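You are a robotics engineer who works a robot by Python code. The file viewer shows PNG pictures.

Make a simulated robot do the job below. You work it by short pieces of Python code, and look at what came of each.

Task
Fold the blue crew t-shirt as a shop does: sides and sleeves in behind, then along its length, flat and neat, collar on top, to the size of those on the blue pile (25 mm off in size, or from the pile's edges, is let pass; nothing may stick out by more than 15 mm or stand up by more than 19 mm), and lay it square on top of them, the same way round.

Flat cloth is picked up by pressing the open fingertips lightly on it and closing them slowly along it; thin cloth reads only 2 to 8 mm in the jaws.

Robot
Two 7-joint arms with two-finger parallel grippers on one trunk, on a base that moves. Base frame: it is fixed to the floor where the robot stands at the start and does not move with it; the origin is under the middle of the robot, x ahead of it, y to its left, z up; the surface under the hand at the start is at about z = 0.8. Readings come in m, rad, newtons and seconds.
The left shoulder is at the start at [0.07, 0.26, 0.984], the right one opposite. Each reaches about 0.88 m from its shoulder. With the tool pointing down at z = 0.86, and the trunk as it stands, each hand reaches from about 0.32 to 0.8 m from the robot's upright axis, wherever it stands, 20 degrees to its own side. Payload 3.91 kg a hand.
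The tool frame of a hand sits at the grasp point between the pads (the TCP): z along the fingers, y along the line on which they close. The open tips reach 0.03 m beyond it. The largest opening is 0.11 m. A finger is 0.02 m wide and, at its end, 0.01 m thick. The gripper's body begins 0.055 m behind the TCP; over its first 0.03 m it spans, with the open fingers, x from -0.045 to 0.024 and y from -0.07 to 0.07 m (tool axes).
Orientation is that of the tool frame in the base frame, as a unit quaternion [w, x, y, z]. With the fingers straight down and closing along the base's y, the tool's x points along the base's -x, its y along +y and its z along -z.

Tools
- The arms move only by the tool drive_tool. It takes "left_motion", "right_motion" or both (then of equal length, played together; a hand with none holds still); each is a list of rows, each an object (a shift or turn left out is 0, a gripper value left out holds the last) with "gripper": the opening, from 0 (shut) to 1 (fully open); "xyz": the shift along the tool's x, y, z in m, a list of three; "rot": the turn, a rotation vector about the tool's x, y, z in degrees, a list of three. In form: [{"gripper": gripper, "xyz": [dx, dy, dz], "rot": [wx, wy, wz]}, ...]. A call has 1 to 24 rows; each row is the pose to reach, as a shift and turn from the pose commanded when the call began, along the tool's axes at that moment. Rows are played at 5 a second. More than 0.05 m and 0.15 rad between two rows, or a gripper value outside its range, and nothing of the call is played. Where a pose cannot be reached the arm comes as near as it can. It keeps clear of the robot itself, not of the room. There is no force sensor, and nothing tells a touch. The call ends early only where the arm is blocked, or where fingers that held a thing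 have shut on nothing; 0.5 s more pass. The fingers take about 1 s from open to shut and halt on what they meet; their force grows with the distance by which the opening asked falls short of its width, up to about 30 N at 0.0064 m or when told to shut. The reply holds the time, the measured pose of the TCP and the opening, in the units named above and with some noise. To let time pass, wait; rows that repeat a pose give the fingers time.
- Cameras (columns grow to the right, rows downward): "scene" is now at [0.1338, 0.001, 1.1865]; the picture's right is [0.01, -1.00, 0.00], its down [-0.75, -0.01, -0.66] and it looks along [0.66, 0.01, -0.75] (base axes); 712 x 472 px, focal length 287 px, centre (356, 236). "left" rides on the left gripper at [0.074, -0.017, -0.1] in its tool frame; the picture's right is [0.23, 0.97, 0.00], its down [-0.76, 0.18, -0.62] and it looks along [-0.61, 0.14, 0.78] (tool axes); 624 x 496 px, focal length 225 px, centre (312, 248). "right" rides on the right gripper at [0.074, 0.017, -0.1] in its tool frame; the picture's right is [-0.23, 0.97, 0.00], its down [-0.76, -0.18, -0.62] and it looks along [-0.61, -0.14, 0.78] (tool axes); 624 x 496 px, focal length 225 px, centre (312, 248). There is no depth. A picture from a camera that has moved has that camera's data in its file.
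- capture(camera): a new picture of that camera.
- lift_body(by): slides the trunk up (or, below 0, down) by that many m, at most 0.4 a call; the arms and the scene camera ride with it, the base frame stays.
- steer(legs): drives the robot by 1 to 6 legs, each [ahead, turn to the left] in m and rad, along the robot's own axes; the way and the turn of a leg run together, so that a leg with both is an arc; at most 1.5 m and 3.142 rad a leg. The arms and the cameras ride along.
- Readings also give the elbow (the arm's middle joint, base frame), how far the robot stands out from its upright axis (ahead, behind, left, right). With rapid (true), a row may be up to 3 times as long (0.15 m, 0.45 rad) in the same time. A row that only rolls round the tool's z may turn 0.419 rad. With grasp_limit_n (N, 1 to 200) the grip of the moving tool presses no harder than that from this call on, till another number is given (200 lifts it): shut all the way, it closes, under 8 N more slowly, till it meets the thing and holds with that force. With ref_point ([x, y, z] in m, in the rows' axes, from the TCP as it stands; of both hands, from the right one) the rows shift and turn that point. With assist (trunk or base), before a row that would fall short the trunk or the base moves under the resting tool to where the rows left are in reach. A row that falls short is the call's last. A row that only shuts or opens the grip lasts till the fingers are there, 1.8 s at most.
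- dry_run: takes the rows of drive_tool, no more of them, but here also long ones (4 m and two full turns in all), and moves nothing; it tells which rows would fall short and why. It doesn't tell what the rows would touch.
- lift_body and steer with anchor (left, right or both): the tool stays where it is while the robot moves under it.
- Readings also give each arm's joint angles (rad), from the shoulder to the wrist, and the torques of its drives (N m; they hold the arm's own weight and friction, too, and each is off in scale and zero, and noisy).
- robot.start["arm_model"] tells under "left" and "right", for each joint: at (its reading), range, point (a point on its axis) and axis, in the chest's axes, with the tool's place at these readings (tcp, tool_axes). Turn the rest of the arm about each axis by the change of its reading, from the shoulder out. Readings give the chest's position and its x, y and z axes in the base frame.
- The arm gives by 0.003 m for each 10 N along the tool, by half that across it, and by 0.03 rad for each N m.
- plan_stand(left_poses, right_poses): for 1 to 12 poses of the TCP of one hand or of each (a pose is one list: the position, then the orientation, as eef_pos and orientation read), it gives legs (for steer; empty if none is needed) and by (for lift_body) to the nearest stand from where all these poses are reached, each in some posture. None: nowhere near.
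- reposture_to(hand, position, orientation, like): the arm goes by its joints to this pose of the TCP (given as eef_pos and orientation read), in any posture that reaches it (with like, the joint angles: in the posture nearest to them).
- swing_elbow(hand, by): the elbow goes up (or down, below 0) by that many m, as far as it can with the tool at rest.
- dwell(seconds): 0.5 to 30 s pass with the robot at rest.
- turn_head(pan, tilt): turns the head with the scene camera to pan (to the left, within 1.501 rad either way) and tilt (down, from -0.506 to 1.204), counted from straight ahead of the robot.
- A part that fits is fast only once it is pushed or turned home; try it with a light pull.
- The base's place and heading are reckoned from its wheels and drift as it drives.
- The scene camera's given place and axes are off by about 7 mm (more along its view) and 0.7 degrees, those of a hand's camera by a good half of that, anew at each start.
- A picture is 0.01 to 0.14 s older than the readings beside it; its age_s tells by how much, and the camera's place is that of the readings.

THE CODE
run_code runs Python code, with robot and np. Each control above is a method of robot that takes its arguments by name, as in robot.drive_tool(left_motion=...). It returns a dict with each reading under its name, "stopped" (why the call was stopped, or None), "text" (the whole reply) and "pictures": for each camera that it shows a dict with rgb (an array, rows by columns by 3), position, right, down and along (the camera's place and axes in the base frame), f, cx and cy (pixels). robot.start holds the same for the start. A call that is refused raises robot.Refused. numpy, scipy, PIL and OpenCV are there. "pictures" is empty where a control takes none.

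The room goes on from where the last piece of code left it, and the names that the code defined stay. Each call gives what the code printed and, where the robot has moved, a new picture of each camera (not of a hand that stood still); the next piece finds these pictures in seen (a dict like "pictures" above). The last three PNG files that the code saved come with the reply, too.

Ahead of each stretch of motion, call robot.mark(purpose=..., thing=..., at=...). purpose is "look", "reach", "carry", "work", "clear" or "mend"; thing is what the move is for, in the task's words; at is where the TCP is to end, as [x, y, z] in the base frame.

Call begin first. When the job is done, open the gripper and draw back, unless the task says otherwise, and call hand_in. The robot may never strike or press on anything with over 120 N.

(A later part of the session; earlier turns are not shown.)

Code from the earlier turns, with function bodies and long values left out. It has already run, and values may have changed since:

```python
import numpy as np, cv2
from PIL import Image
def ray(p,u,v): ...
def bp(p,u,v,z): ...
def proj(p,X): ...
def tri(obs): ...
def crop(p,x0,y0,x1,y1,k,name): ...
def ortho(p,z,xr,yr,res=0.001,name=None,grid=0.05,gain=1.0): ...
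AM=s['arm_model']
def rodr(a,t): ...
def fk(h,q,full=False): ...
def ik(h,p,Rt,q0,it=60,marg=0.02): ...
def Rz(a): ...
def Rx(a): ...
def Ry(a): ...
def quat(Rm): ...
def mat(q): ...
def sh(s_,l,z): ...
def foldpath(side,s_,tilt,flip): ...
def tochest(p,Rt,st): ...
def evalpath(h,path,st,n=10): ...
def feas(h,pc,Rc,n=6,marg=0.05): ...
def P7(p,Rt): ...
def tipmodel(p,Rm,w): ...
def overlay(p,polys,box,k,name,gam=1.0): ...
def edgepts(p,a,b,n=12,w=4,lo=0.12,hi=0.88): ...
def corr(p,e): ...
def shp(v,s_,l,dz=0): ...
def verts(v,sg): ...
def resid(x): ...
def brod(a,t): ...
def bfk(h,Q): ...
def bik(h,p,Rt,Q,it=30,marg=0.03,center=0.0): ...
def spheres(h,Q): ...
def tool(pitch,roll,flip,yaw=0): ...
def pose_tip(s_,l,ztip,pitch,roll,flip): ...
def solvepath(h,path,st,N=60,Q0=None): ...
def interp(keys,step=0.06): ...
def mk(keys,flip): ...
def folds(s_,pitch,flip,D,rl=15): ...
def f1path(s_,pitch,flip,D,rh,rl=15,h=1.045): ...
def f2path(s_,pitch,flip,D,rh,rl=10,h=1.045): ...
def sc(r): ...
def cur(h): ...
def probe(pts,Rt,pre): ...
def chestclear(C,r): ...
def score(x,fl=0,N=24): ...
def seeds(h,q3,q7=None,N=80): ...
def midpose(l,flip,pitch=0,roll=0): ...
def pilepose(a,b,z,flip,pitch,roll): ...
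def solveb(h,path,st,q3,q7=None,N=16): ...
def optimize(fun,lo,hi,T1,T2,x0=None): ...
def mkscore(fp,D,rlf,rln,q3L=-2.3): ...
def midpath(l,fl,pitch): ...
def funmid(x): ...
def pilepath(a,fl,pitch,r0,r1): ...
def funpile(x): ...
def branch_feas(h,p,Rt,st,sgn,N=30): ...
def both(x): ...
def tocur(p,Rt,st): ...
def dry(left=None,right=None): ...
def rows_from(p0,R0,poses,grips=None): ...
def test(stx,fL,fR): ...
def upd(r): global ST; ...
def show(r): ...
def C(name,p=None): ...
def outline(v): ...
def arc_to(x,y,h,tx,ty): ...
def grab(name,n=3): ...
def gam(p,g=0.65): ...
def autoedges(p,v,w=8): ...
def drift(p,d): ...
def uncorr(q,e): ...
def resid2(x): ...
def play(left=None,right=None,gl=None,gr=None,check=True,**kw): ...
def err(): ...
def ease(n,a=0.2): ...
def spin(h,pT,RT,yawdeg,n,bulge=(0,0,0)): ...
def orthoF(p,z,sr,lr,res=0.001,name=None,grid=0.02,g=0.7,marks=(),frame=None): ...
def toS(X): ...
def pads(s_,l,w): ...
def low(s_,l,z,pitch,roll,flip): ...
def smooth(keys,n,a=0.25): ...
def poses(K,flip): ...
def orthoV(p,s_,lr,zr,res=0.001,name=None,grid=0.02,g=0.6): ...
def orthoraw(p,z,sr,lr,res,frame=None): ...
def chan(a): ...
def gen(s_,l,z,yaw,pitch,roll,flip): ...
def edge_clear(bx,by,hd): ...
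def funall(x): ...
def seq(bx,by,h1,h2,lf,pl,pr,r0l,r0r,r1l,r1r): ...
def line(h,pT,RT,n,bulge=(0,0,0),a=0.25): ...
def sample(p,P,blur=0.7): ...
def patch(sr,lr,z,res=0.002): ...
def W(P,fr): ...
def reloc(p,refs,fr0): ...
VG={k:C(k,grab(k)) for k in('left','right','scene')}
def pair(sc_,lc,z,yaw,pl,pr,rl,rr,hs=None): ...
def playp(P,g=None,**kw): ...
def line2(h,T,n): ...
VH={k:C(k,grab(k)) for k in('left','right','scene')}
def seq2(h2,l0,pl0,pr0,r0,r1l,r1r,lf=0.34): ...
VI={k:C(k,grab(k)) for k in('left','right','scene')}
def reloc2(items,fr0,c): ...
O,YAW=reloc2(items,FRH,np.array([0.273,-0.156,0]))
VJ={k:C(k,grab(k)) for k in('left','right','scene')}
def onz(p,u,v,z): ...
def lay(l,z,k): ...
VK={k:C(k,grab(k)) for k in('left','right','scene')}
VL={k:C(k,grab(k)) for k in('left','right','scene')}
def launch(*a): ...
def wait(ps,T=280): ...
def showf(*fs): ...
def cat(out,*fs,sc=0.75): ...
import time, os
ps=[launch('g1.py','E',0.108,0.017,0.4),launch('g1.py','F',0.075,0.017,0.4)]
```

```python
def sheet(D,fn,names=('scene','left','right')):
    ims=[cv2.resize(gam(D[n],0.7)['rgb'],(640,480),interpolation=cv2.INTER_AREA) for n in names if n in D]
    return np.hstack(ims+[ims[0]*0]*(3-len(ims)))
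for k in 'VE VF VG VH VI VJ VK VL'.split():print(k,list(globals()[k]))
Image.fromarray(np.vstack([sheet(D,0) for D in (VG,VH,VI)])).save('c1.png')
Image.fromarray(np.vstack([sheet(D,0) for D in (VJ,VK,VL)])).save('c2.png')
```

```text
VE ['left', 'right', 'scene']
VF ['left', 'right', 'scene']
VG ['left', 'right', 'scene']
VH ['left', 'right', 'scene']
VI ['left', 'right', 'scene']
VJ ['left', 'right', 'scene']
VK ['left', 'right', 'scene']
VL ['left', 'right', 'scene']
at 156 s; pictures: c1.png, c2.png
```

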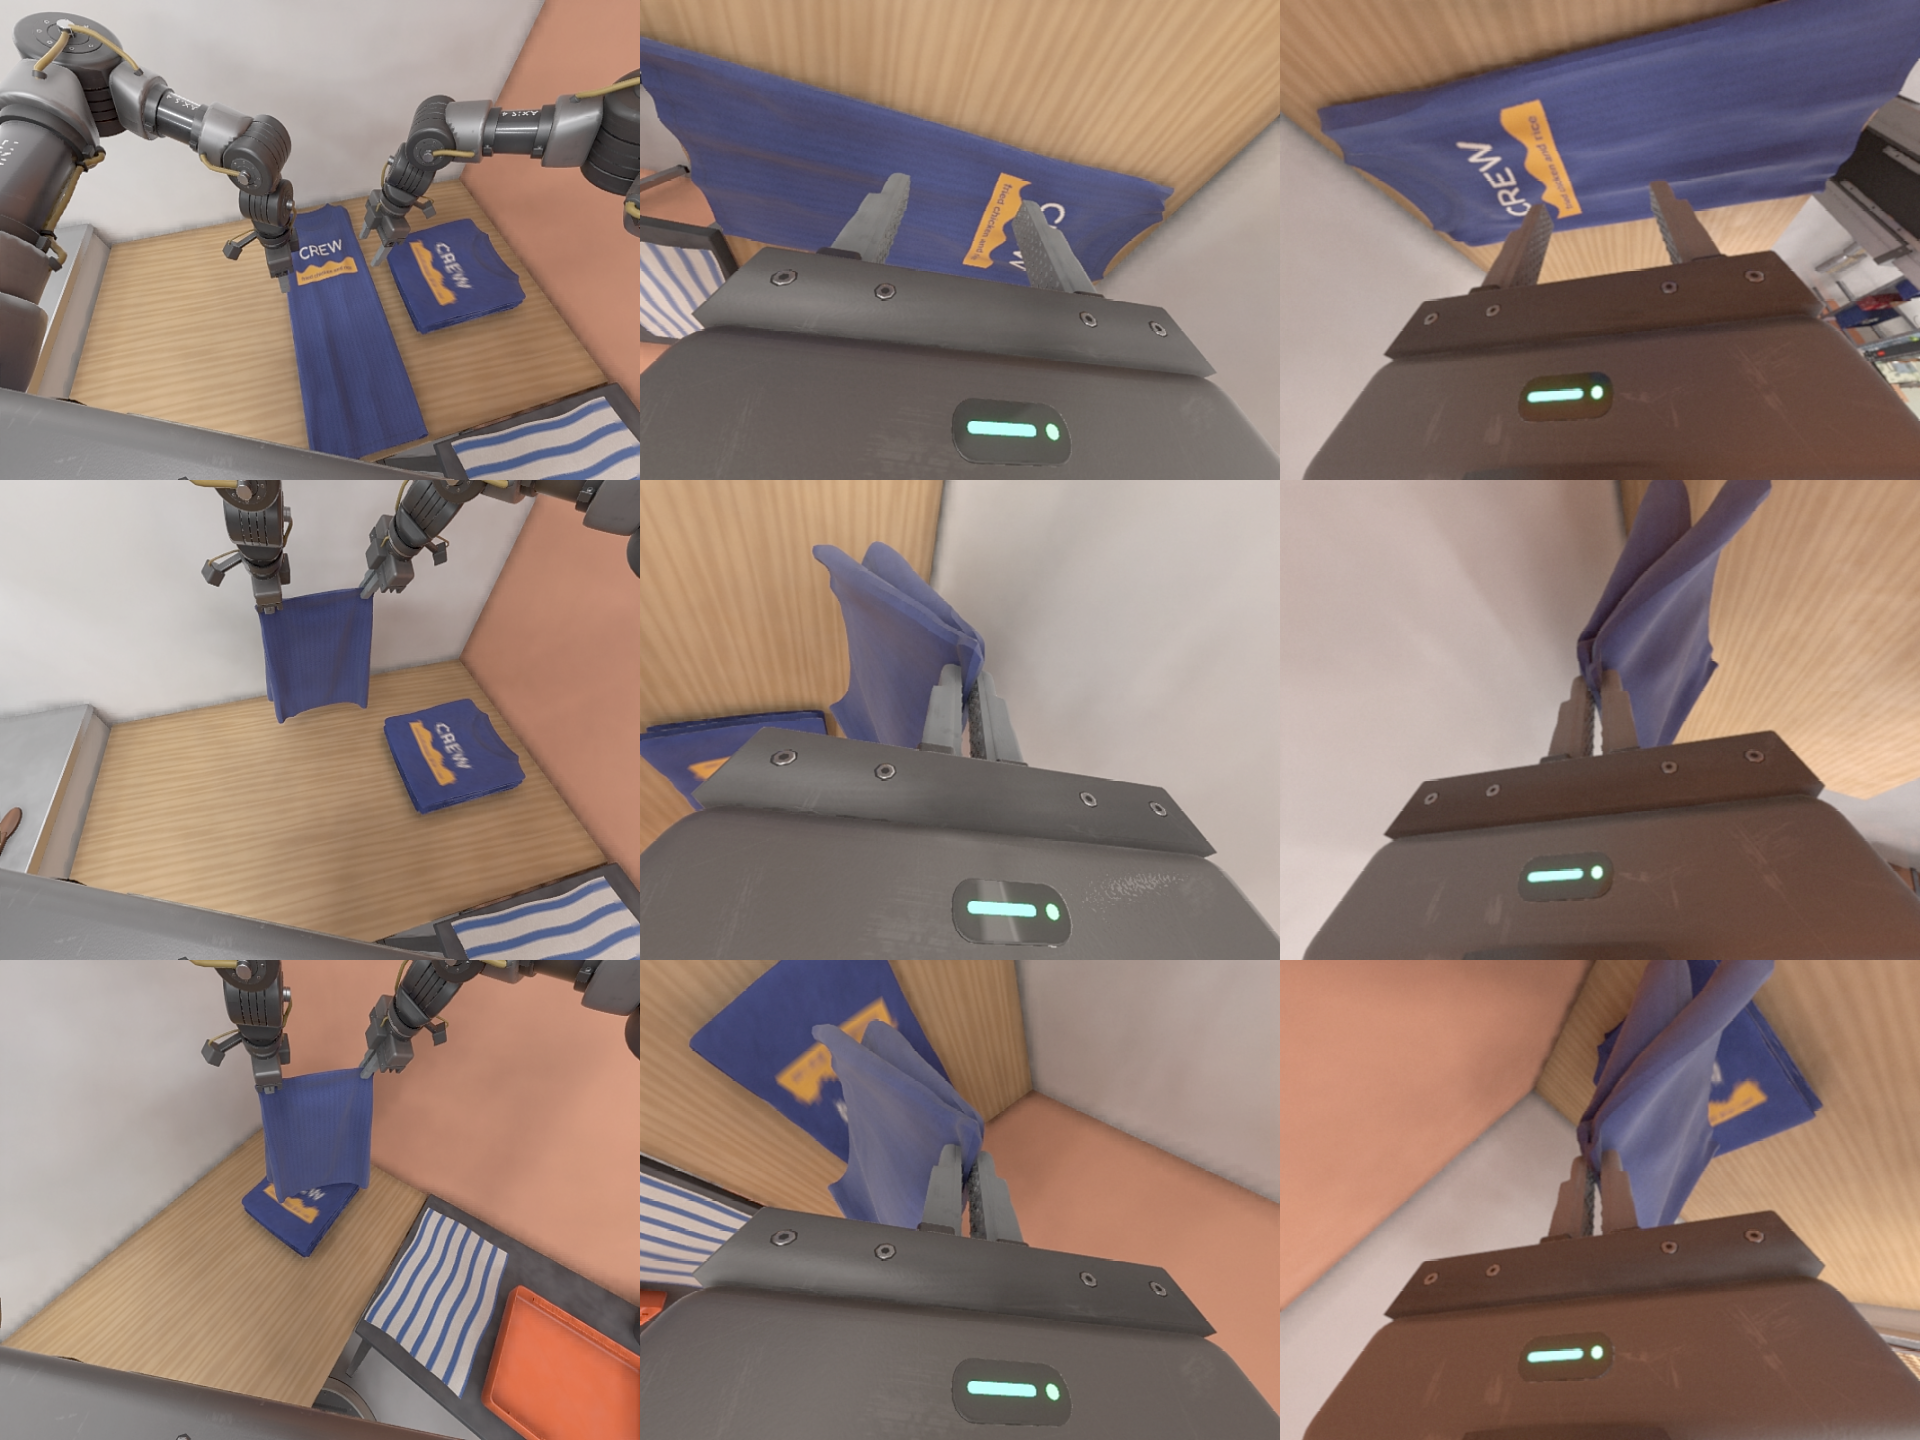

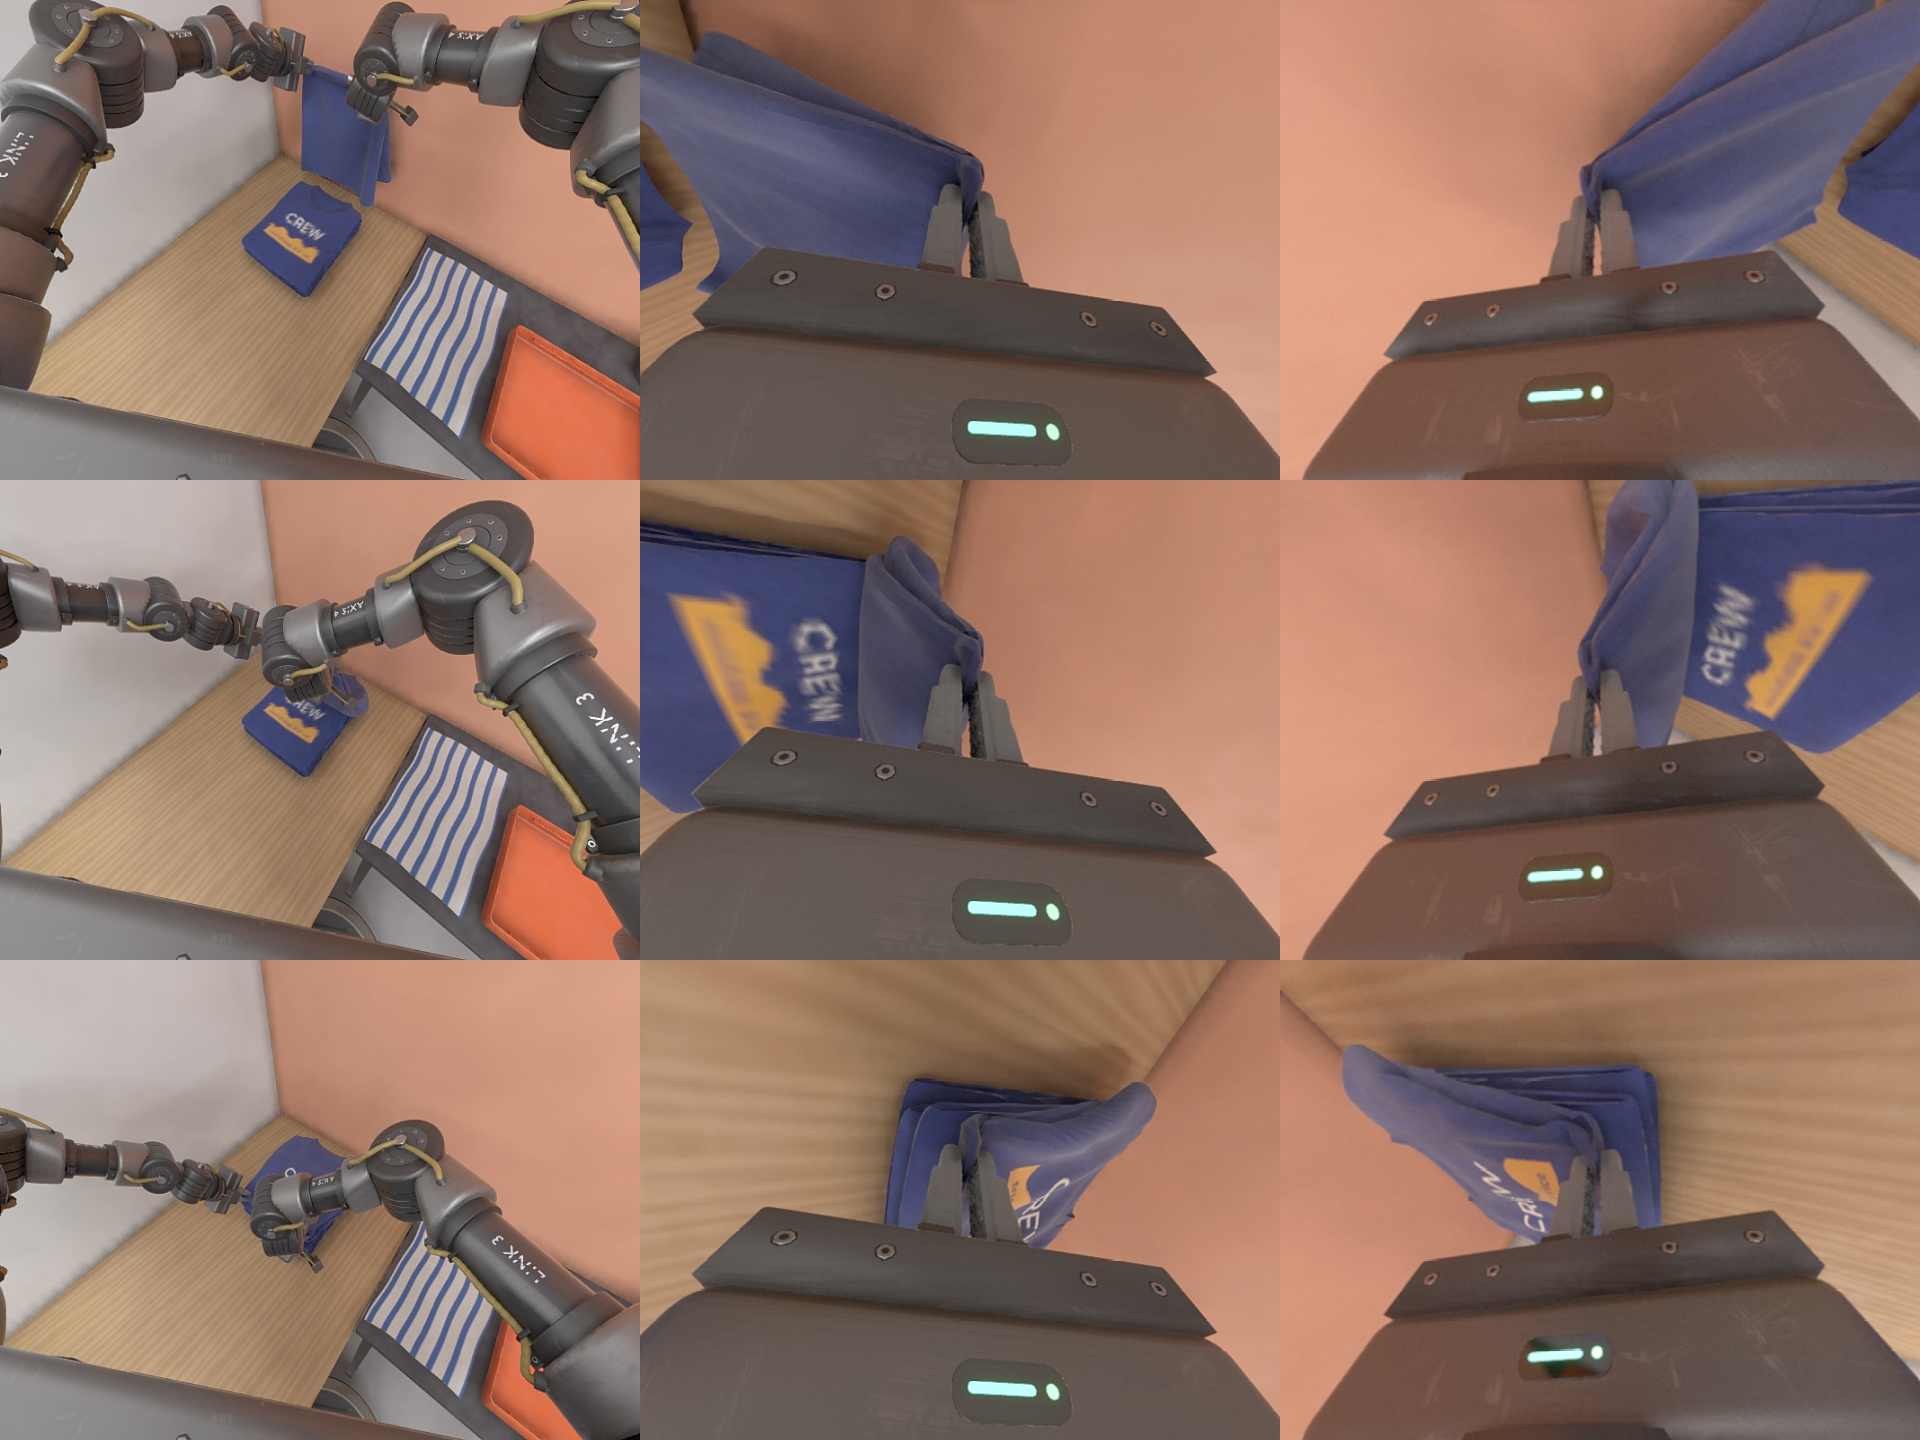

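```python
open('sim/u.py','w').write('''
import sys,time;from cl import *
def load(f):return pickle.load(open(f+'.pk','rb'))
def dump(S,f):pickle.dump(S,open(f+'.pk','wb'))
def at(S,s,l):return S.x[np.argmin(np.linalg.norm(S.U-[s,l],axis=1))].copy()
def crease(S,ss=(0.02,0.12,0.22,0.34,0.45,0.55,0.63)):
    out=[]
    for s in ss:
        w=np.abs(S.U[:,0]-s)<0.012;out.append((round(S.x[w,1].min()*1e3),round(S.x[w,1].max()*1e3)))
    return out
def mv(S,K,T,ys=None):
    "K rows: x,halfwidth,z,roll ; mirrored pair"
    S.move({n:[(k[0],sg*k[1],k[2],(k[4] if len(k)>4 else 0)*sg,-k[3],(k[5] if len(k)>5 else 0)*sg) for k in K] for n,sg in(('L',1),('R',-1))},T)
''')
def scen(tag,code,*a):
    open('sim/s_%s.py'%tag,'w').write('from u import *\ntag=%r;A=%r\n'%(tag,a)+code);return launch('s_%s.py'%tag)
code='''
S=load(A[0]+'_held');S.cl={};S.run(0.5);print(tag,'start',crease(S));ims=[]
col=S.U[:,0]>0.55;items=[]
for n,sg in(('L',1),('R',-1)):
    w=col&(sg*S.x[:,1]>0);ym=(sg*S.x[w,1]).max();y=sg*(ym-0.012);w2=w&(np.abs(S.x[:,1]-y)<0.012);items.append((n,(S.x[w2,0].max()-0.005,y),0))
S.pinch(items,w=0.045,sel=col);hw=np.mean([abs(i[1][1]) for i in items]);print(items)
H=A[1]
mv(S,[(0.47,hw,0.12,0),(0.38,hw,H*0.85,0),(0.2,hw,H,0)],1.6);ims+=[draw(S,'side',size=0.75)]
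mv(S,[(0.03,hw,H*0.75,0),(-0.09,hw,0.09,0),(-0.13,hw,0.012,0)],1.6);ims+=[draw(S,size=0.75)];dump(S,tag+'_held');S.cl={};S.run(0.6)
print(tag,crease(S));ims+=[draw(S,size=0.75),draw(S,'side',size=0.75)];save(tag+'.png',ims);dump(S,tag)
'''
wait([scen('o1',code,'E',0.33),scen('o2',code,'E',0.17)])
wait([scen('o3',code,'G',0.33),scen('o4',code,'D',0.33)])
cat('o.png','o1.png','o2.png','o3.png','o4.png');[os.utime('sim/'+f,(0,0)) for f in('o1.png','o2.png','o3.png','o4.png')]
```

```text
o1 start [(-138, 148), (-138, 149), (-139, 138), (-134, 132), (-147, 146), (-153, 160), (-160, 167)]
[('L', (np.float64(0.48498371330100326), np.float64(0.1564976033259496)), 0), ('R', (np.float64(0.4885218350155895), np.float64(-0.14875107513430882)), 0)]
o1 [(-133, 149), (-136, 149), (-138, 150), (-136, 144), (-151, 151), (-182, 204), (-166, 156)]

o2 start [(-138, 148), (-138, 149), (-139, 138), (-134, 132), (-147, 146), (-153, 160), (-160, 167)]
[('L', (np.float64(0.48498371330100326), np.float64(0.1564976033259496)), 0), ('R', (np.float64(0.4885218350155895), np.float64(-0.14875107513430882)), 0)]
o2 [(-130, 128), (-133, 137), (-137, 140), (-137, 142), (-153, 142), (-160, 150), (-166, 155)]

o3 start [(-139, 147), (-139, 149), (-138, 138), (-136, 133), (-148, 147), (-157, 162), (-160, 170)]
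[('L', (np.float64(0.48201721075343906), np.float64(0.16017764495208872)), 0), ('R', (np.float64(0.4885262423621078), np.float64(-0.1504722760276396)), 0)]
o3 [(-131, 127), (-137, 138), (-139, 142), (-135, 151), (-150, 162), (-164, 174), (-167, 169)]

o4 start [(-147, 148), (-148, 146), (-139, 138), (-126, 131), (-140, 142), (-162, 152), (-166, 155)]
[('L', (np.float64(0.4890243700352791), np.float64(0.1425144373007497)), 0), ('R', (np.float64(0.48645866563957624), np.float64(-0.15686009418459132)), 0)]
o4 [(-151, 146), (-153, 147), (-152, 149), (-137, 146), (-156, 151), (-162, 164), (-162, 164)]
at 156 s; pictures: o.png
```

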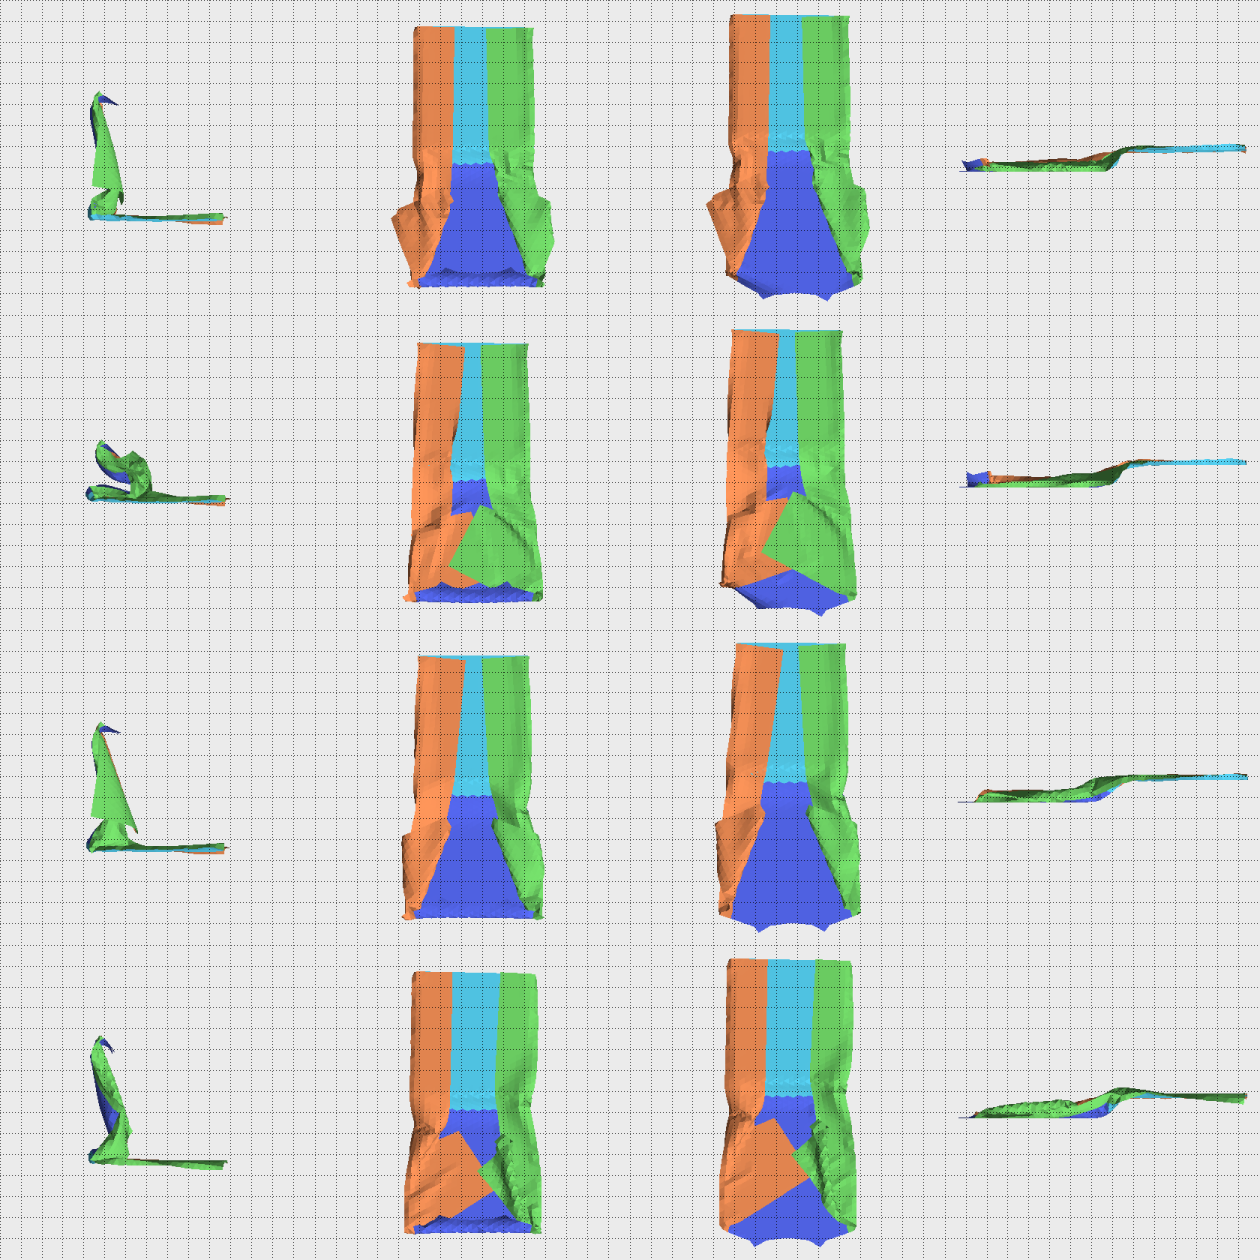

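```python
codeA='''
c,H,sp_,hs=A
S=Cloth(c=c,mu_c=0.5);S.strip(facedown=True);S.x[:,2]+=0.053;S.box=(np.array([-0.16,0,0]),np.array([0.16,0.136,0.053]));S.run(1.0);ims=[]
x0=at(S,sp_,hs)[0];S.pinch([('L',(x0,hs),0),('R',(x0,-hs),0)],w=0.05);xe=sp_-0.668-0.008
mv(S,[(x0+0.01,hs,0.03,0),(x0+0.07,hs,0.09,0),(-0.42,hs,H,0),(-0.25,hs,H+0.02,0)],2.2);ims+=[draw(S,'side')]
mv(S,[(-0.12,hs,H,0),(xe-0.04,hs,0.11,0),(xe,hs,0.078,0)],1.8);S.cl={};S.run(0.8);print(tag,A,metrics(S,0.053));fl=np.abs(S.cu[:,1])>0.137
ims+=[draw(S),draw(S,mask=fl&(S.cu[:,0]>0.34)),draw(S,'side')];save(tag+'.png',ims);dump(S,tag)
'''
codeB='''
c,H,hs=A
S=Cloth(c=c,mu_c=0.5);S.strip();S.run(0.8);ims=[]
S.pinch([('L',(0.345,hs),0),('R',(0.345,-hs),0)],w=0.06)
mv(S,[(0.335,hs,0.03,0),(0.27,hs,H*0.8,10),(0.1,hs,H,30),(-0.05,hs,H,35)],2.5);ims+=[draw(S,'side')]
mv(S,[(-0.2,hs,H*0.9,35),(-0.3,hs,0.05,35),(-0.34,hs,0.02,35)],1.8);S.cl={};S.run(0.8);print(tag,A,metrics(S,0.0));fl=np.abs(S.cu[:,1])>0.137
ims+=[draw(S),draw(S,mask=fl&(S.cu[:,0]<0.34)),draw(S,'side')];save(tag+'.png',ims);dump(S,tag)
'''
def show(*tags,out='o.png',sc=0.75):
    cat(out,*[t+'.png' for t in tags],sc=sc)
    for f in os.listdir('sim'):
        if f.endswith('.png'):os.utime('sim/'+f,(0,0))
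wait([scen('a1',codeA,0.017,0.14,0.655,0.115),scen('a2',codeA,0.013,0.18,0.655,0.115)])
wait([scen('b1',codeB,0.017,0.09,0.1),scen('b2',codeB,0.013,0.14,0.1)])
show('a1','a2','b1','b2')
```

```text
a1 (0.017, 0.14, 0.655, 0.115) {'len': 373, 'edges': [(-140, 135), (-140, 137), (-139, 138), (-139, 138), (-139, 138), (-139, 138), (-140, 138), (-142, 137), (-136, 127)], 'med': 18, 'p95': 34, 'mx': 42}

a2 (0.013, 0.18, 0.655, 0.115) {'len': 346, 'edges': [(-136, 137), (-139, 140), (-139, 140), (-141, 139), (-141, 138), (-139, 138), (-139, 138), (-139, 137), (-126, 127)], 'med': 23, 'p95': 44, 'mx': 56}

b1 (0.017, 0.09, 0.1) {'len': 343, 'edges': [(-137, 137), (-137, 137), (-138, 138), (-139, 138), (-139, 138), (-138, 138), (-135, 138), (-134, 137), (-127, 129)], 'med': 21, 'p95': 40, 'mx': 46}

b2 (0.013, 0.14, 0.1) {'len': 348, 'edges': [(-138, 137), (-137, 137), (-137, 138), (-137, 138), (-136, 136), (-136, 143), (-134, 142), (-130, 132), (-120, 100)], 'med': 27, 'p95': 43, 'mx': 55}
at 156 s; pictures: o.png
```

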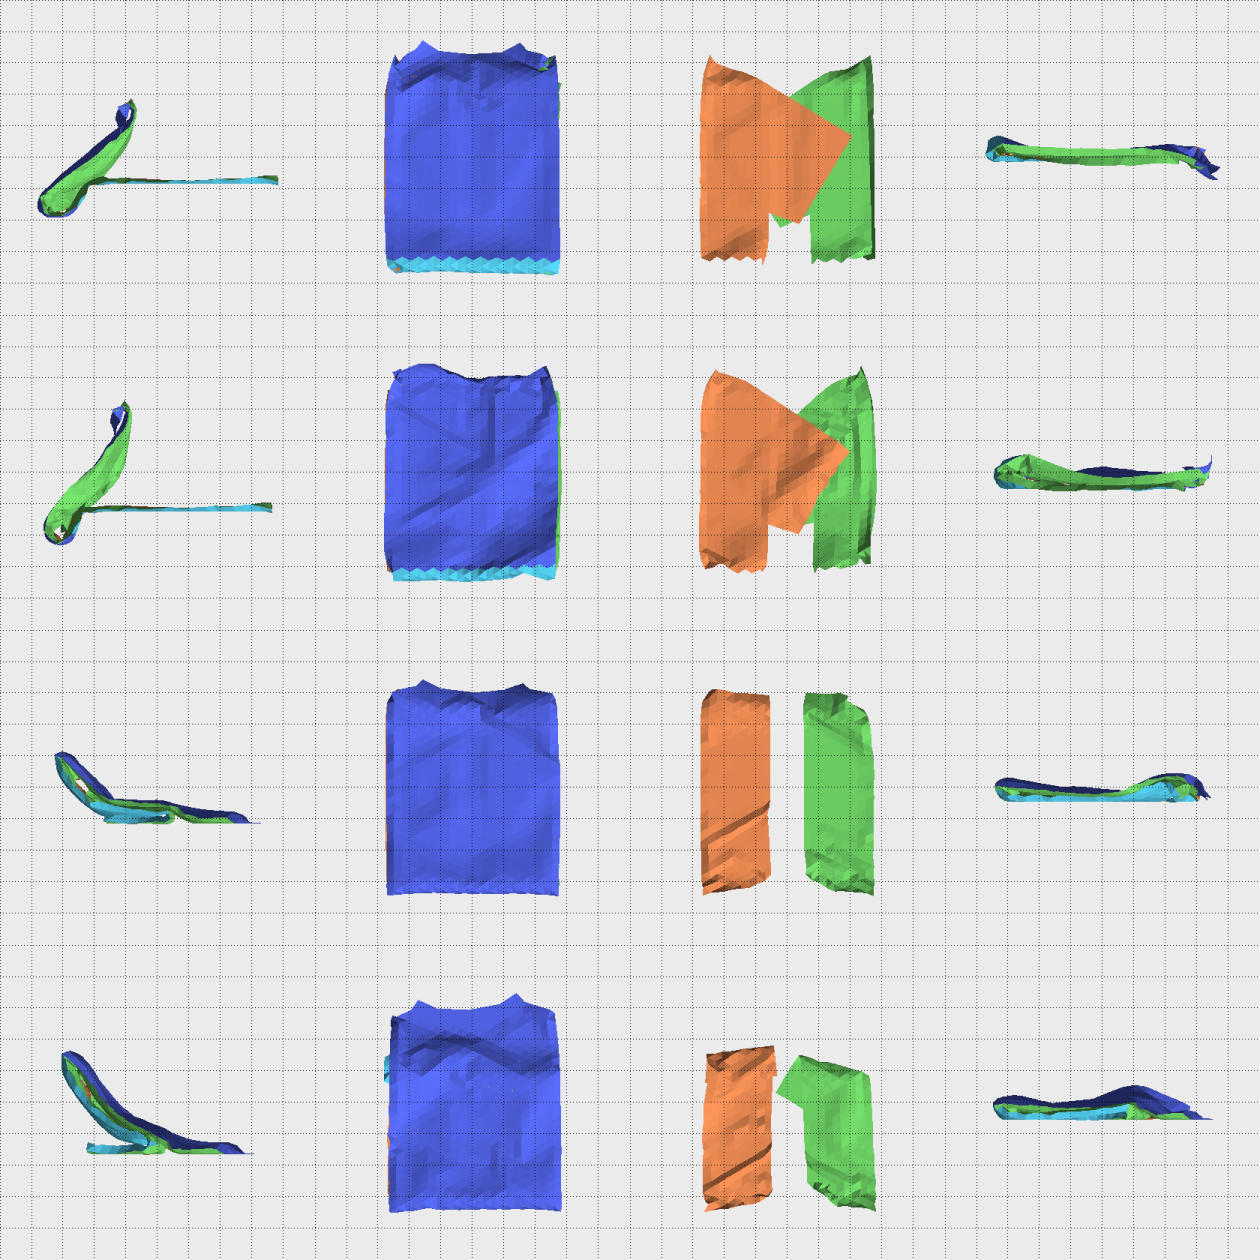

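```python
codeP='''
c,hs=A
S=Cloth(c=c,mu_c=0.45);S.strip();S.run(0.6);S.pinch([('L',(0.336,hs),0),('R',(0.336,-hs),0)])
mv(S,[(x,hs+0.001,z,r) for x,z,r in [(0.342,0.025,1),(0.386,0.08,6),(0.475,0.175,15),(0.535,0.26,22),(0.545,0.33,27),(0.545,0.405,40)]],2.6);S.run(1.5)
d=-0.835
mv(S,[(0.545+d-l,hs+0.001,z-0.853,r) for l,z,r in((-0.838,1.2,65),(-0.81,1.17,65),(-0.77,1.152,64),(-0.714,1.128,60),(-0.661,1.097,55),(-0.61,1.035,50),(-0.57,0.985,45),(-0.528,0.928,40),(-0.503,0.892,36),(-0.49,0.876,35))],3.5)
S.cl={};S.run(0.6);print(tag,A,metrics(S,0),crease(S));fl=np.abs(S.cu[:,1])>0.137
save(tag+'.png',[draw(S),draw(S,mask=fl&(S.cu[:,0]>0.34)),draw(S,mask=fl&(S.cu[:,0]<0.34)),draw(S,'side')]);dump(S,tag)
'''
wait([scen('p17',codeP,0.017,0.122),scen('p13',codeP,0.013,0.122)])
codeO='''
src,ang,yw,H,early=A
S=load(src);ims=[];col=S.U[:,0]>0.55;items=[]
for n,sg in(('L',1),('R',-1)):
    w=col&(sg*S.x[:,1]>0);ym=(sg*S.x[w,1]).max();y=sg*(ym-0.012);w2=w&(np.abs(S.x[:,1]-y)<0.012);xm=S.x[w2,0].max()
    items.append((n,(xm-0.005,y) if ang==0 else (xm-0.018,sg*(ym-0.004)) if ang==90 else (xm-0.01,sg*(ym-0.008)),sg*ang))
S.pinch(items,w=0.045,sel=col);hw=np.mean([abs(i[1][1]) for i in items]);x0=items[0][1][0];hi=0.276-hw-0.005
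f=[0.1,0.5,1,1,1,1] if early else [0,0.1,0.3,0.6,0.9,1]
K=[(x0-dx,hw+(hi-hw)*k,z,0,0,yw*k) for (dx,z),k in zip([(0.015,0.06),(0.08,H*0.85),(0.22,H),(0.42,H),(0.56,0.08),(0.615,0.015)],f)]
mv(S,K[:3],1.8);ims+=[draw(S,size=0.75)]
mv(S,K[3:],2.0);ims+=[draw(S,size=0.75)];dump(S,tag+'_held');S.cl={};S.run(0.6)
print(tag,A,crease(S));ims+=[draw(S,size=0.75),draw(S,'side',size=0.75)];save(tag+'.png',ims);dump(S,tag)
'''
wait([scen('o1',codeO,'p17',0,-100,0.14,1),scen('o2',codeO,'p17',90,-180,0.14,1)])
wait([scen('o3',codeO,'p13',0,-100,0.14,1),scen('o4',codeO,'p13',45,-135,0.18,0)])
show('p17','p13',out='o2.png');show('o1','o2','o3','o4')
```

```text
p17 (0.017, 0.122) {'len': 362, 'edges': [(-138, 137), (-138, 140), (-155, 148), (-166, 158), (-177, 163), (-184, 169), (-193, 174), (-196, 180), (-155, 158)], 'med': 16, 'p95': 35, 'mx': 46} [(-138, 152), (-139, 148), (-139, 139), (-138, 136), (-155, 148), (-180, 165), (-196, 175)]

p13 (0.013, 0.122) {'len': 361, 'edges': [(-139, 137), (-143, 138), (-150, 140), (-153, 144), (-159, 154), (-161, 155), (-164, 159), (-175, 166), (-154, 153)], 'med': 24, 'p95': 36, 'mx': 40} [(-150, 138), (-142, 139), (-139, 138), (-136, 134), (-151, 140), (-161, 155), (-168, 159)]

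o1 ('p17', 0, -100, 0.14, 1) [(-123, 131), (-127, 137), (-134, 141), (-133, 144), (-137, 152), (-141, 150), (-119, 134)]

o2 ('p17', 90, -180, 0.14, 1) [(-113, 142), (-118, 144), (-127, 143), (-137, 140), (-134, 147), (-129, 147), (-137, 129)]

o3 ('p13', 0, -100, 0.14, 1) [(-129, 136), (-137, 138), (-139, 138), (-138, 137), (-150, 140), (-159, 147), (-151, 144)]

o4 ('p13', 45, -135, 0.18, 0) [(-133, 127), (-139, 135), (-139, 139), (-138, 140), (-154, 143), (-162, 143), (-163, 140)]
at 156 s; pictures: o2.png, o.png
```

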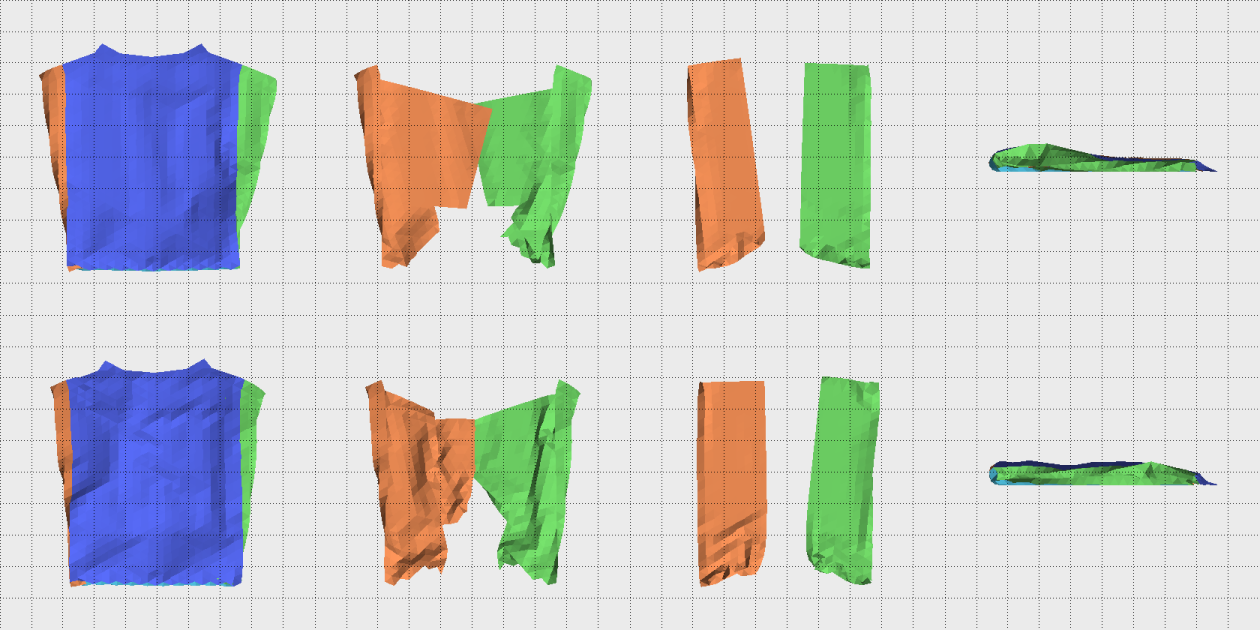

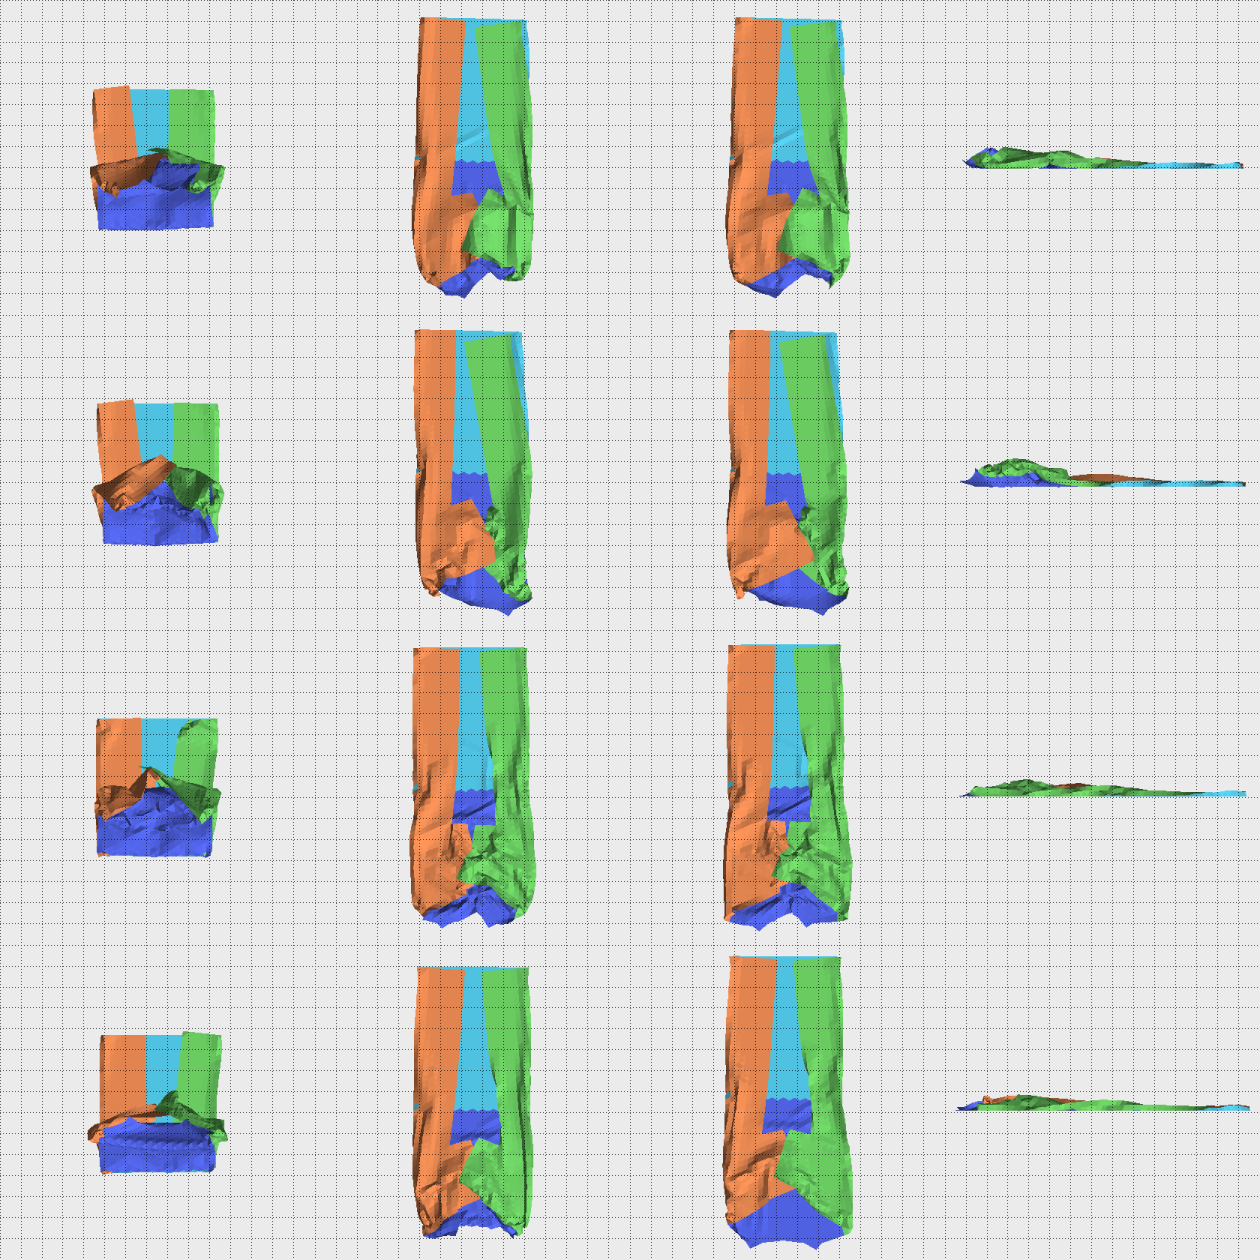

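```python
for h in AM:print(h,np.round(AM[h]['lo'],2),np.round(AM[h]['hi'],2))
def stand(s_,l,hd,lift):
    p=sh(s_,l,0);return (p[0],p[1],hd+YAW,lift)
print(toS([0.2771,-0.1566,0]),np.degrees(-1.013)-YAW)
def ok1(h,pose,st,q3=-2.1):
    Q,i=solveb(h,[pose],st,q3,N=10)
    return None if Q is None else i['sc']
t=time.time()
for bs,bl,hd,lift in[(-0.096,-0.11,-62,0.34),(-0.096,-0.11,-40,0.34),(-0.11,-0.11,-20,0.34),(-0.13,-0.11,0,0.34),(-0.13,0.0,0,0.34),(-0.2,0.0,0,0.34),(-0.2,-0.05,15,0.34)]:
    st=stand(bs,bl,hd,lift);print((bs,bl,hd,lift))
    for h,s_,fl,pt in(('left',0.50,1,10),('right',0.19,0,0)):
        for roll in(-25,0,20):
            row=[ok1(h,gen(s_,l,0.80,0,pt,roll,fl),st) for l in np.arange(-0.8,0.31,0.1)]
            print('  ',h[0],'%4d'%roll,' '.join('  -  ' if v is None else '%5.2f'%v for v in row))
    if time.time()-t>230:break
print('          ',' '.join('%5.1f'%l for l in np.arange(-0.8,0.31,0.1)))
```

```text
left [-1.15 -0.4  -2.57  0.03 -1.47 -2.01 -3.  ] [2.97 2.57 2.57 2.51 1.47 2.01 3.  ]
right [-1.15 -0.4  -2.57  0.03 -1.47 -2.01 -3.  ] [2.97 2.57 2.57 2.51 1.47 2.01 3.  ]
[-0.097 -0.111  0.   ] -61.845906768640724
(-0.096, -0.11, -62, 0.34)
   l  -25   -     -    0.60  0.60  0.60  0.60  0.60  0.60  0.60  0.60  0.38  0.50
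   l    0   -     -     -    0.60  0.60  0.60  0.60  0.60  0.60  0.60  0.60  0.60
   l   20   -     -     -     -    0.54  0.57  0.58  0.59  0.60  0.60  0.60  0.60
   r  -25   -    0.40  0.32  0.14 -0.06 -0.30   -     -     -     -     -     -  
   r    0   -     -    0.25  0.34  0.21 -0.30   -     -     -     -     -     -  
   r   20   -     -     -    0.28  0.32  0.18   -     -     -     -     -     -  
(-0.096, -0.11, -40, 0.34)
   l  -25   -     -     -    0.60  0.60  0.60  0.60  0.60  0.60  0.60  0.60  0.60
   l    0   -     -     -     -    0.60  0.60  0.60  0.60  0.60  0.60  0.60  0.60
   l   20   -     -     -     -     -    0.50  0.55  0.57  0.58  0.60  0.60  0.60
   r  -25  0.60  0.60  0.56  0.47  0.28   -     -     -     -     -     -     -  
   r    0  0.33  0.60  0.60  0.60  0.60  0.50  0.13 -0.33   -     -     -     -  
   r   20   -    0.47  0.60  0.60  0.60  0.60  0.51  0.11   -     -     -     -  
(-0.11, -0.11, -20, 0.34)
   l  -25   -     -     -     -    0.35  0.60  0.60  0.60  0.60  0.60  0.60  0.60
   l    0   -     -     -     -     -    0.25  0.60  0.60  0.60  0.60  0.60  0.60
   l   20   -     -     -     -     -     -     -    0.54  0.58  0.60  0.60  0.60
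   r  -25  0.60  0.60  0.54  0.39   -    0.25   -     -     -     -     -     -  
   r    0  0.60  0.60  0.60  0.60  0.60  0.39  0.07 -0.07   -     -     -     -  
   r   20  0.43  0.60  0.60  0.60  0.60  0.60  0.60  0.50  0.09   -     -     -  
(-0.13, -0.11, 0, 0.34)
   l  -25   -     -     -     -     -     -    0.41  0.60  0.60  0.60  0.60  0.60
   l    0   -     -     -     -     -     -     -    0.43  0.60  0.60  0.60  0.60
   l   20   -     -     -     -     -     -     -     -    0.19  0.60  0.60  0.60
   r  -25  0.60  0.60  0.53  0.39  0.45  0.48  0.33   -     -     -     -     -  
   r    0  0.60  0.60  0.60  0.60  0.52   -    0.43  0.49  0.19   -     -     -  
   r   20  0.60  0.60  0.60  0.60  0.60  0.60  0.55  0.44  0.35  0.06   -     -  
(-0.13, 0.0, 0, 0.34)
   l  -25   -     -     -     -     -     -     -    0.35  0.60  0.60  0.60  0.60
   l    0   -     -     -     -     -     -     -     -    0.39  0.60  0.60  0.60
   l   20   -     -     -     -     -     -     -     -     -     -    0.60  0.60
   r  -25  0.60  0.60  0.60  0.55  0.40  0.45  0.48  0.37   -     -     -     -  
   r    0  0.60  0.60  0.60  0.60  0.60  0.56   -    0.41  0.50  0.21   -     -  
   r   20   -    0.60  0.60  0.60  0.60  0.60  0.60  0.58  0.45  0.35  0.11   -  
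(-0.2, 0.0, 0, 0.34)
   l  -25   -     -     -     -     -     -     -     -     -    0.60  0.60  0.49
   l    0   -     -     -     -     -     -     -     -     -     -    0.49  0.60
   l   20   -     -     -     -     -     -     -     -     -     -     -     -  
   r  -25  0.60  0.60  0.60  0.58  0.41   -    0.38  0.37   -     -     -     -  
   r    0   -    0.60  0.60  0.60  0.60  0.60  0.41  0.33  0.37  0.19   -     -  
   r   20   -    0.52  0.60  0.60  0.60  0.60  0.60  0.60  0.57  0.54  0.20   -  
(-0.2, -0.05, 15, 0.34)
   l  -25   -     -     -     -     -     -     -     -     -     -     -     -  
   l    0   -     -     -     -     -     -     -     -     -     -     -     -  
   l   20   -     -     -     -     -     -     -     -     -     -     -     -  
   r  -25  0.60  0.60  0.60  0.55   -    0.50  0.51  0.53  0.28   -     -     -  
   r    0  0.60  0.60  0.60  0.60  0.60  0.48   -    0.45  0.53  0.45   -     -  
   r   20   -    0.60  0.60  0.60  0.60  0.60  0.60  0.52  0.45  0.49  0.41   -  
            -0.8  -0.7  -0.6  -0.5  -0.4  -0.3  -0.2  -0.1  -0.0   0.1   0.2   0.3
at 156 s; pictures: none, as the robot has not moved
```

```python
codeC='''
c,H,sp_,hs,ang=A
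S=Cloth(c=c,mu_c=0.5);S.strip(facedown=True);S.run(1.0);ims=[]
x0=at(S,sp_,hs)[0];S.pinch([('L',(x0,hs),ang),('R',(x0,-hs),ang)],w=0.045);xe=sp_-0.668-0.012
mv(S,[(x0+0.01,hs,0.03,0),(x0+0.07,hs,0.09,0),(-0.42,hs,H,0),(-0.25,hs,H+0.01,0)],2.2);ims+=[draw(S,'side')]
mv(S,[(-0.12,hs,H*0.8,0),(xe-0.04,hs,0.06,0),(xe,hs,0.025,0)],1.8);S.cl={};S.run(0.8);print(tag,A,metrics(S,0.0));fl=np.abs(S.cu[:,1])>0.137
ims+=[draw(S),draw(S,mask=fl&(S.cu[:,0]>0.34)),draw(S,'side')];save(tag+'.png',ims);dump(S,tag)
'''
codeT='''
src,ang,d,hs=A
S=load(src);ims=[];xf=S.x[:,0].min();xp=at(S,0.668,0.13)[0]-d;L=xp-xf
S.pinch([('L',(xp,hs),ang),('R',(xp,-hs),ang)],w=0.06 if ang==0 else 0.05)
r0=0 if ang==0 else 0
mv(S,[(xp-0.003,hs,0.04,0),(xp-0.04,hs,0.15,0),(xp-0.12,hs,0.26,0),(xp-0.2,hs,L+0.09,0)],2.2);S.run(1.5);ims+=[draw(S,'side')]
X=xp-0.2+0.02;S.box=(np.array([X+0.16,0,0]),np.array([0.16,0.136,0.053]));xe=X+L
mv(S,[(X+0.01,hs,L+0.05,10),(X+0.06,hs,L+0.02,15),(X+0.15,hs,L*0.85,25),(xe-0.04,hs,0.15,35),(xe,hs,0.1,35),(xe-0.002,hs,0.07,30)],3.0);S.cl={};S.run(0.8)
print(tag,A,round(L,3),round(S.x[:,0].min()-X,3),metrics(S,0.053));fl=np.abs(S.cu[:,1])>0.137
ims+=[draw(S),draw(S,mask=fl&(S.cu[:,0]>0.34)),draw(S,'side')];save(tag+'.png',ims);dump(S,tag)
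'''
wait([scen('c17',codeC,0.017,0.14,0.66,0.12,0),scen('c13',codeC,0.013,0.12,0.66,0.12,0)])
wait([scen('t1',codeT,'c17',0,0.05,0.11),scen('t2',codeT,'c17',90,0.04,0.128)])
wait([scen('t3',codeT,'c13',0,0.05,0.11),scen('t4',codeT,'c13',90,0.04,0.128)])
show('c17','c13',out='o2.png');show('t1','t2','t3','t4')
```

```text
c17 (0.017, 0.14, 0.66, 0.12, 0) {'len': 373, 'edges': [(-139, 139), (-138, 139), (-138, 139), (-139, 139), (-139, 139), (-139, 139), (-139, 138), (-139, 137), (-138, 128)], 'med': 18, 'p95': 34, 'mx': 46}

c13 (0.013, 0.12, 0.66, 0.12, 0) {'len': 367, 'edges': [(-137, 137), (-138, 137), (-138, 137), (-138, 138), (-138, 138), (-138, 138), (-138, 138), (-137, 138), (-126, 129)], 'med': 21, 'p95': 32, 'mx': 37}

t1 ('c17', 0, 0.05, 0.11) 0.28 0.04 {'len': 330, 'edges': [(-134, 143), (-136, 143), (-136, 143), (-138, 141), (-140, 140), (-140, 139), (-143, 138), (-143, 134)], 'med': 18, 'p95': 35, 'mx': 38}

t2 ('c17', 90, 0.04, 0.128) 0.29 0.027 {'len': 354, 'edges': [(-138, 138), (-140, 138), (-141, 140), (-142, 140), (-142, 140), (-142, 138), (-142, 135), (-142, 135), (-135, 103)], 'med': 27, 'p95': 38, 'mx': 49}

t3 ('c13', 0, 0.05, 0.11) 0.279 0.047 {'len': 341, 'edges': [(-137, 139), (-138, 140), (-138, 141), (-139, 141), (-141, 139), (-142, 139), (-144, 138), (-143, 136), (-92, 107)], 'med': 19, 'p95': 39, 'mx': 48}

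t4 ('c13', 90, 0.04, 0.128) 0.289 0.027 {'len': 341, 'edges': [(-136, 140), (-137, 140), (-138, 141), (-139, 138), (-139, 137), (-139, 137), (-140, 135), (-136, 129), (-111, 67)], 'med': 27, 'p95': 48, 'mx': 55}
at 156 s; pictures: o2.png, o.png
```

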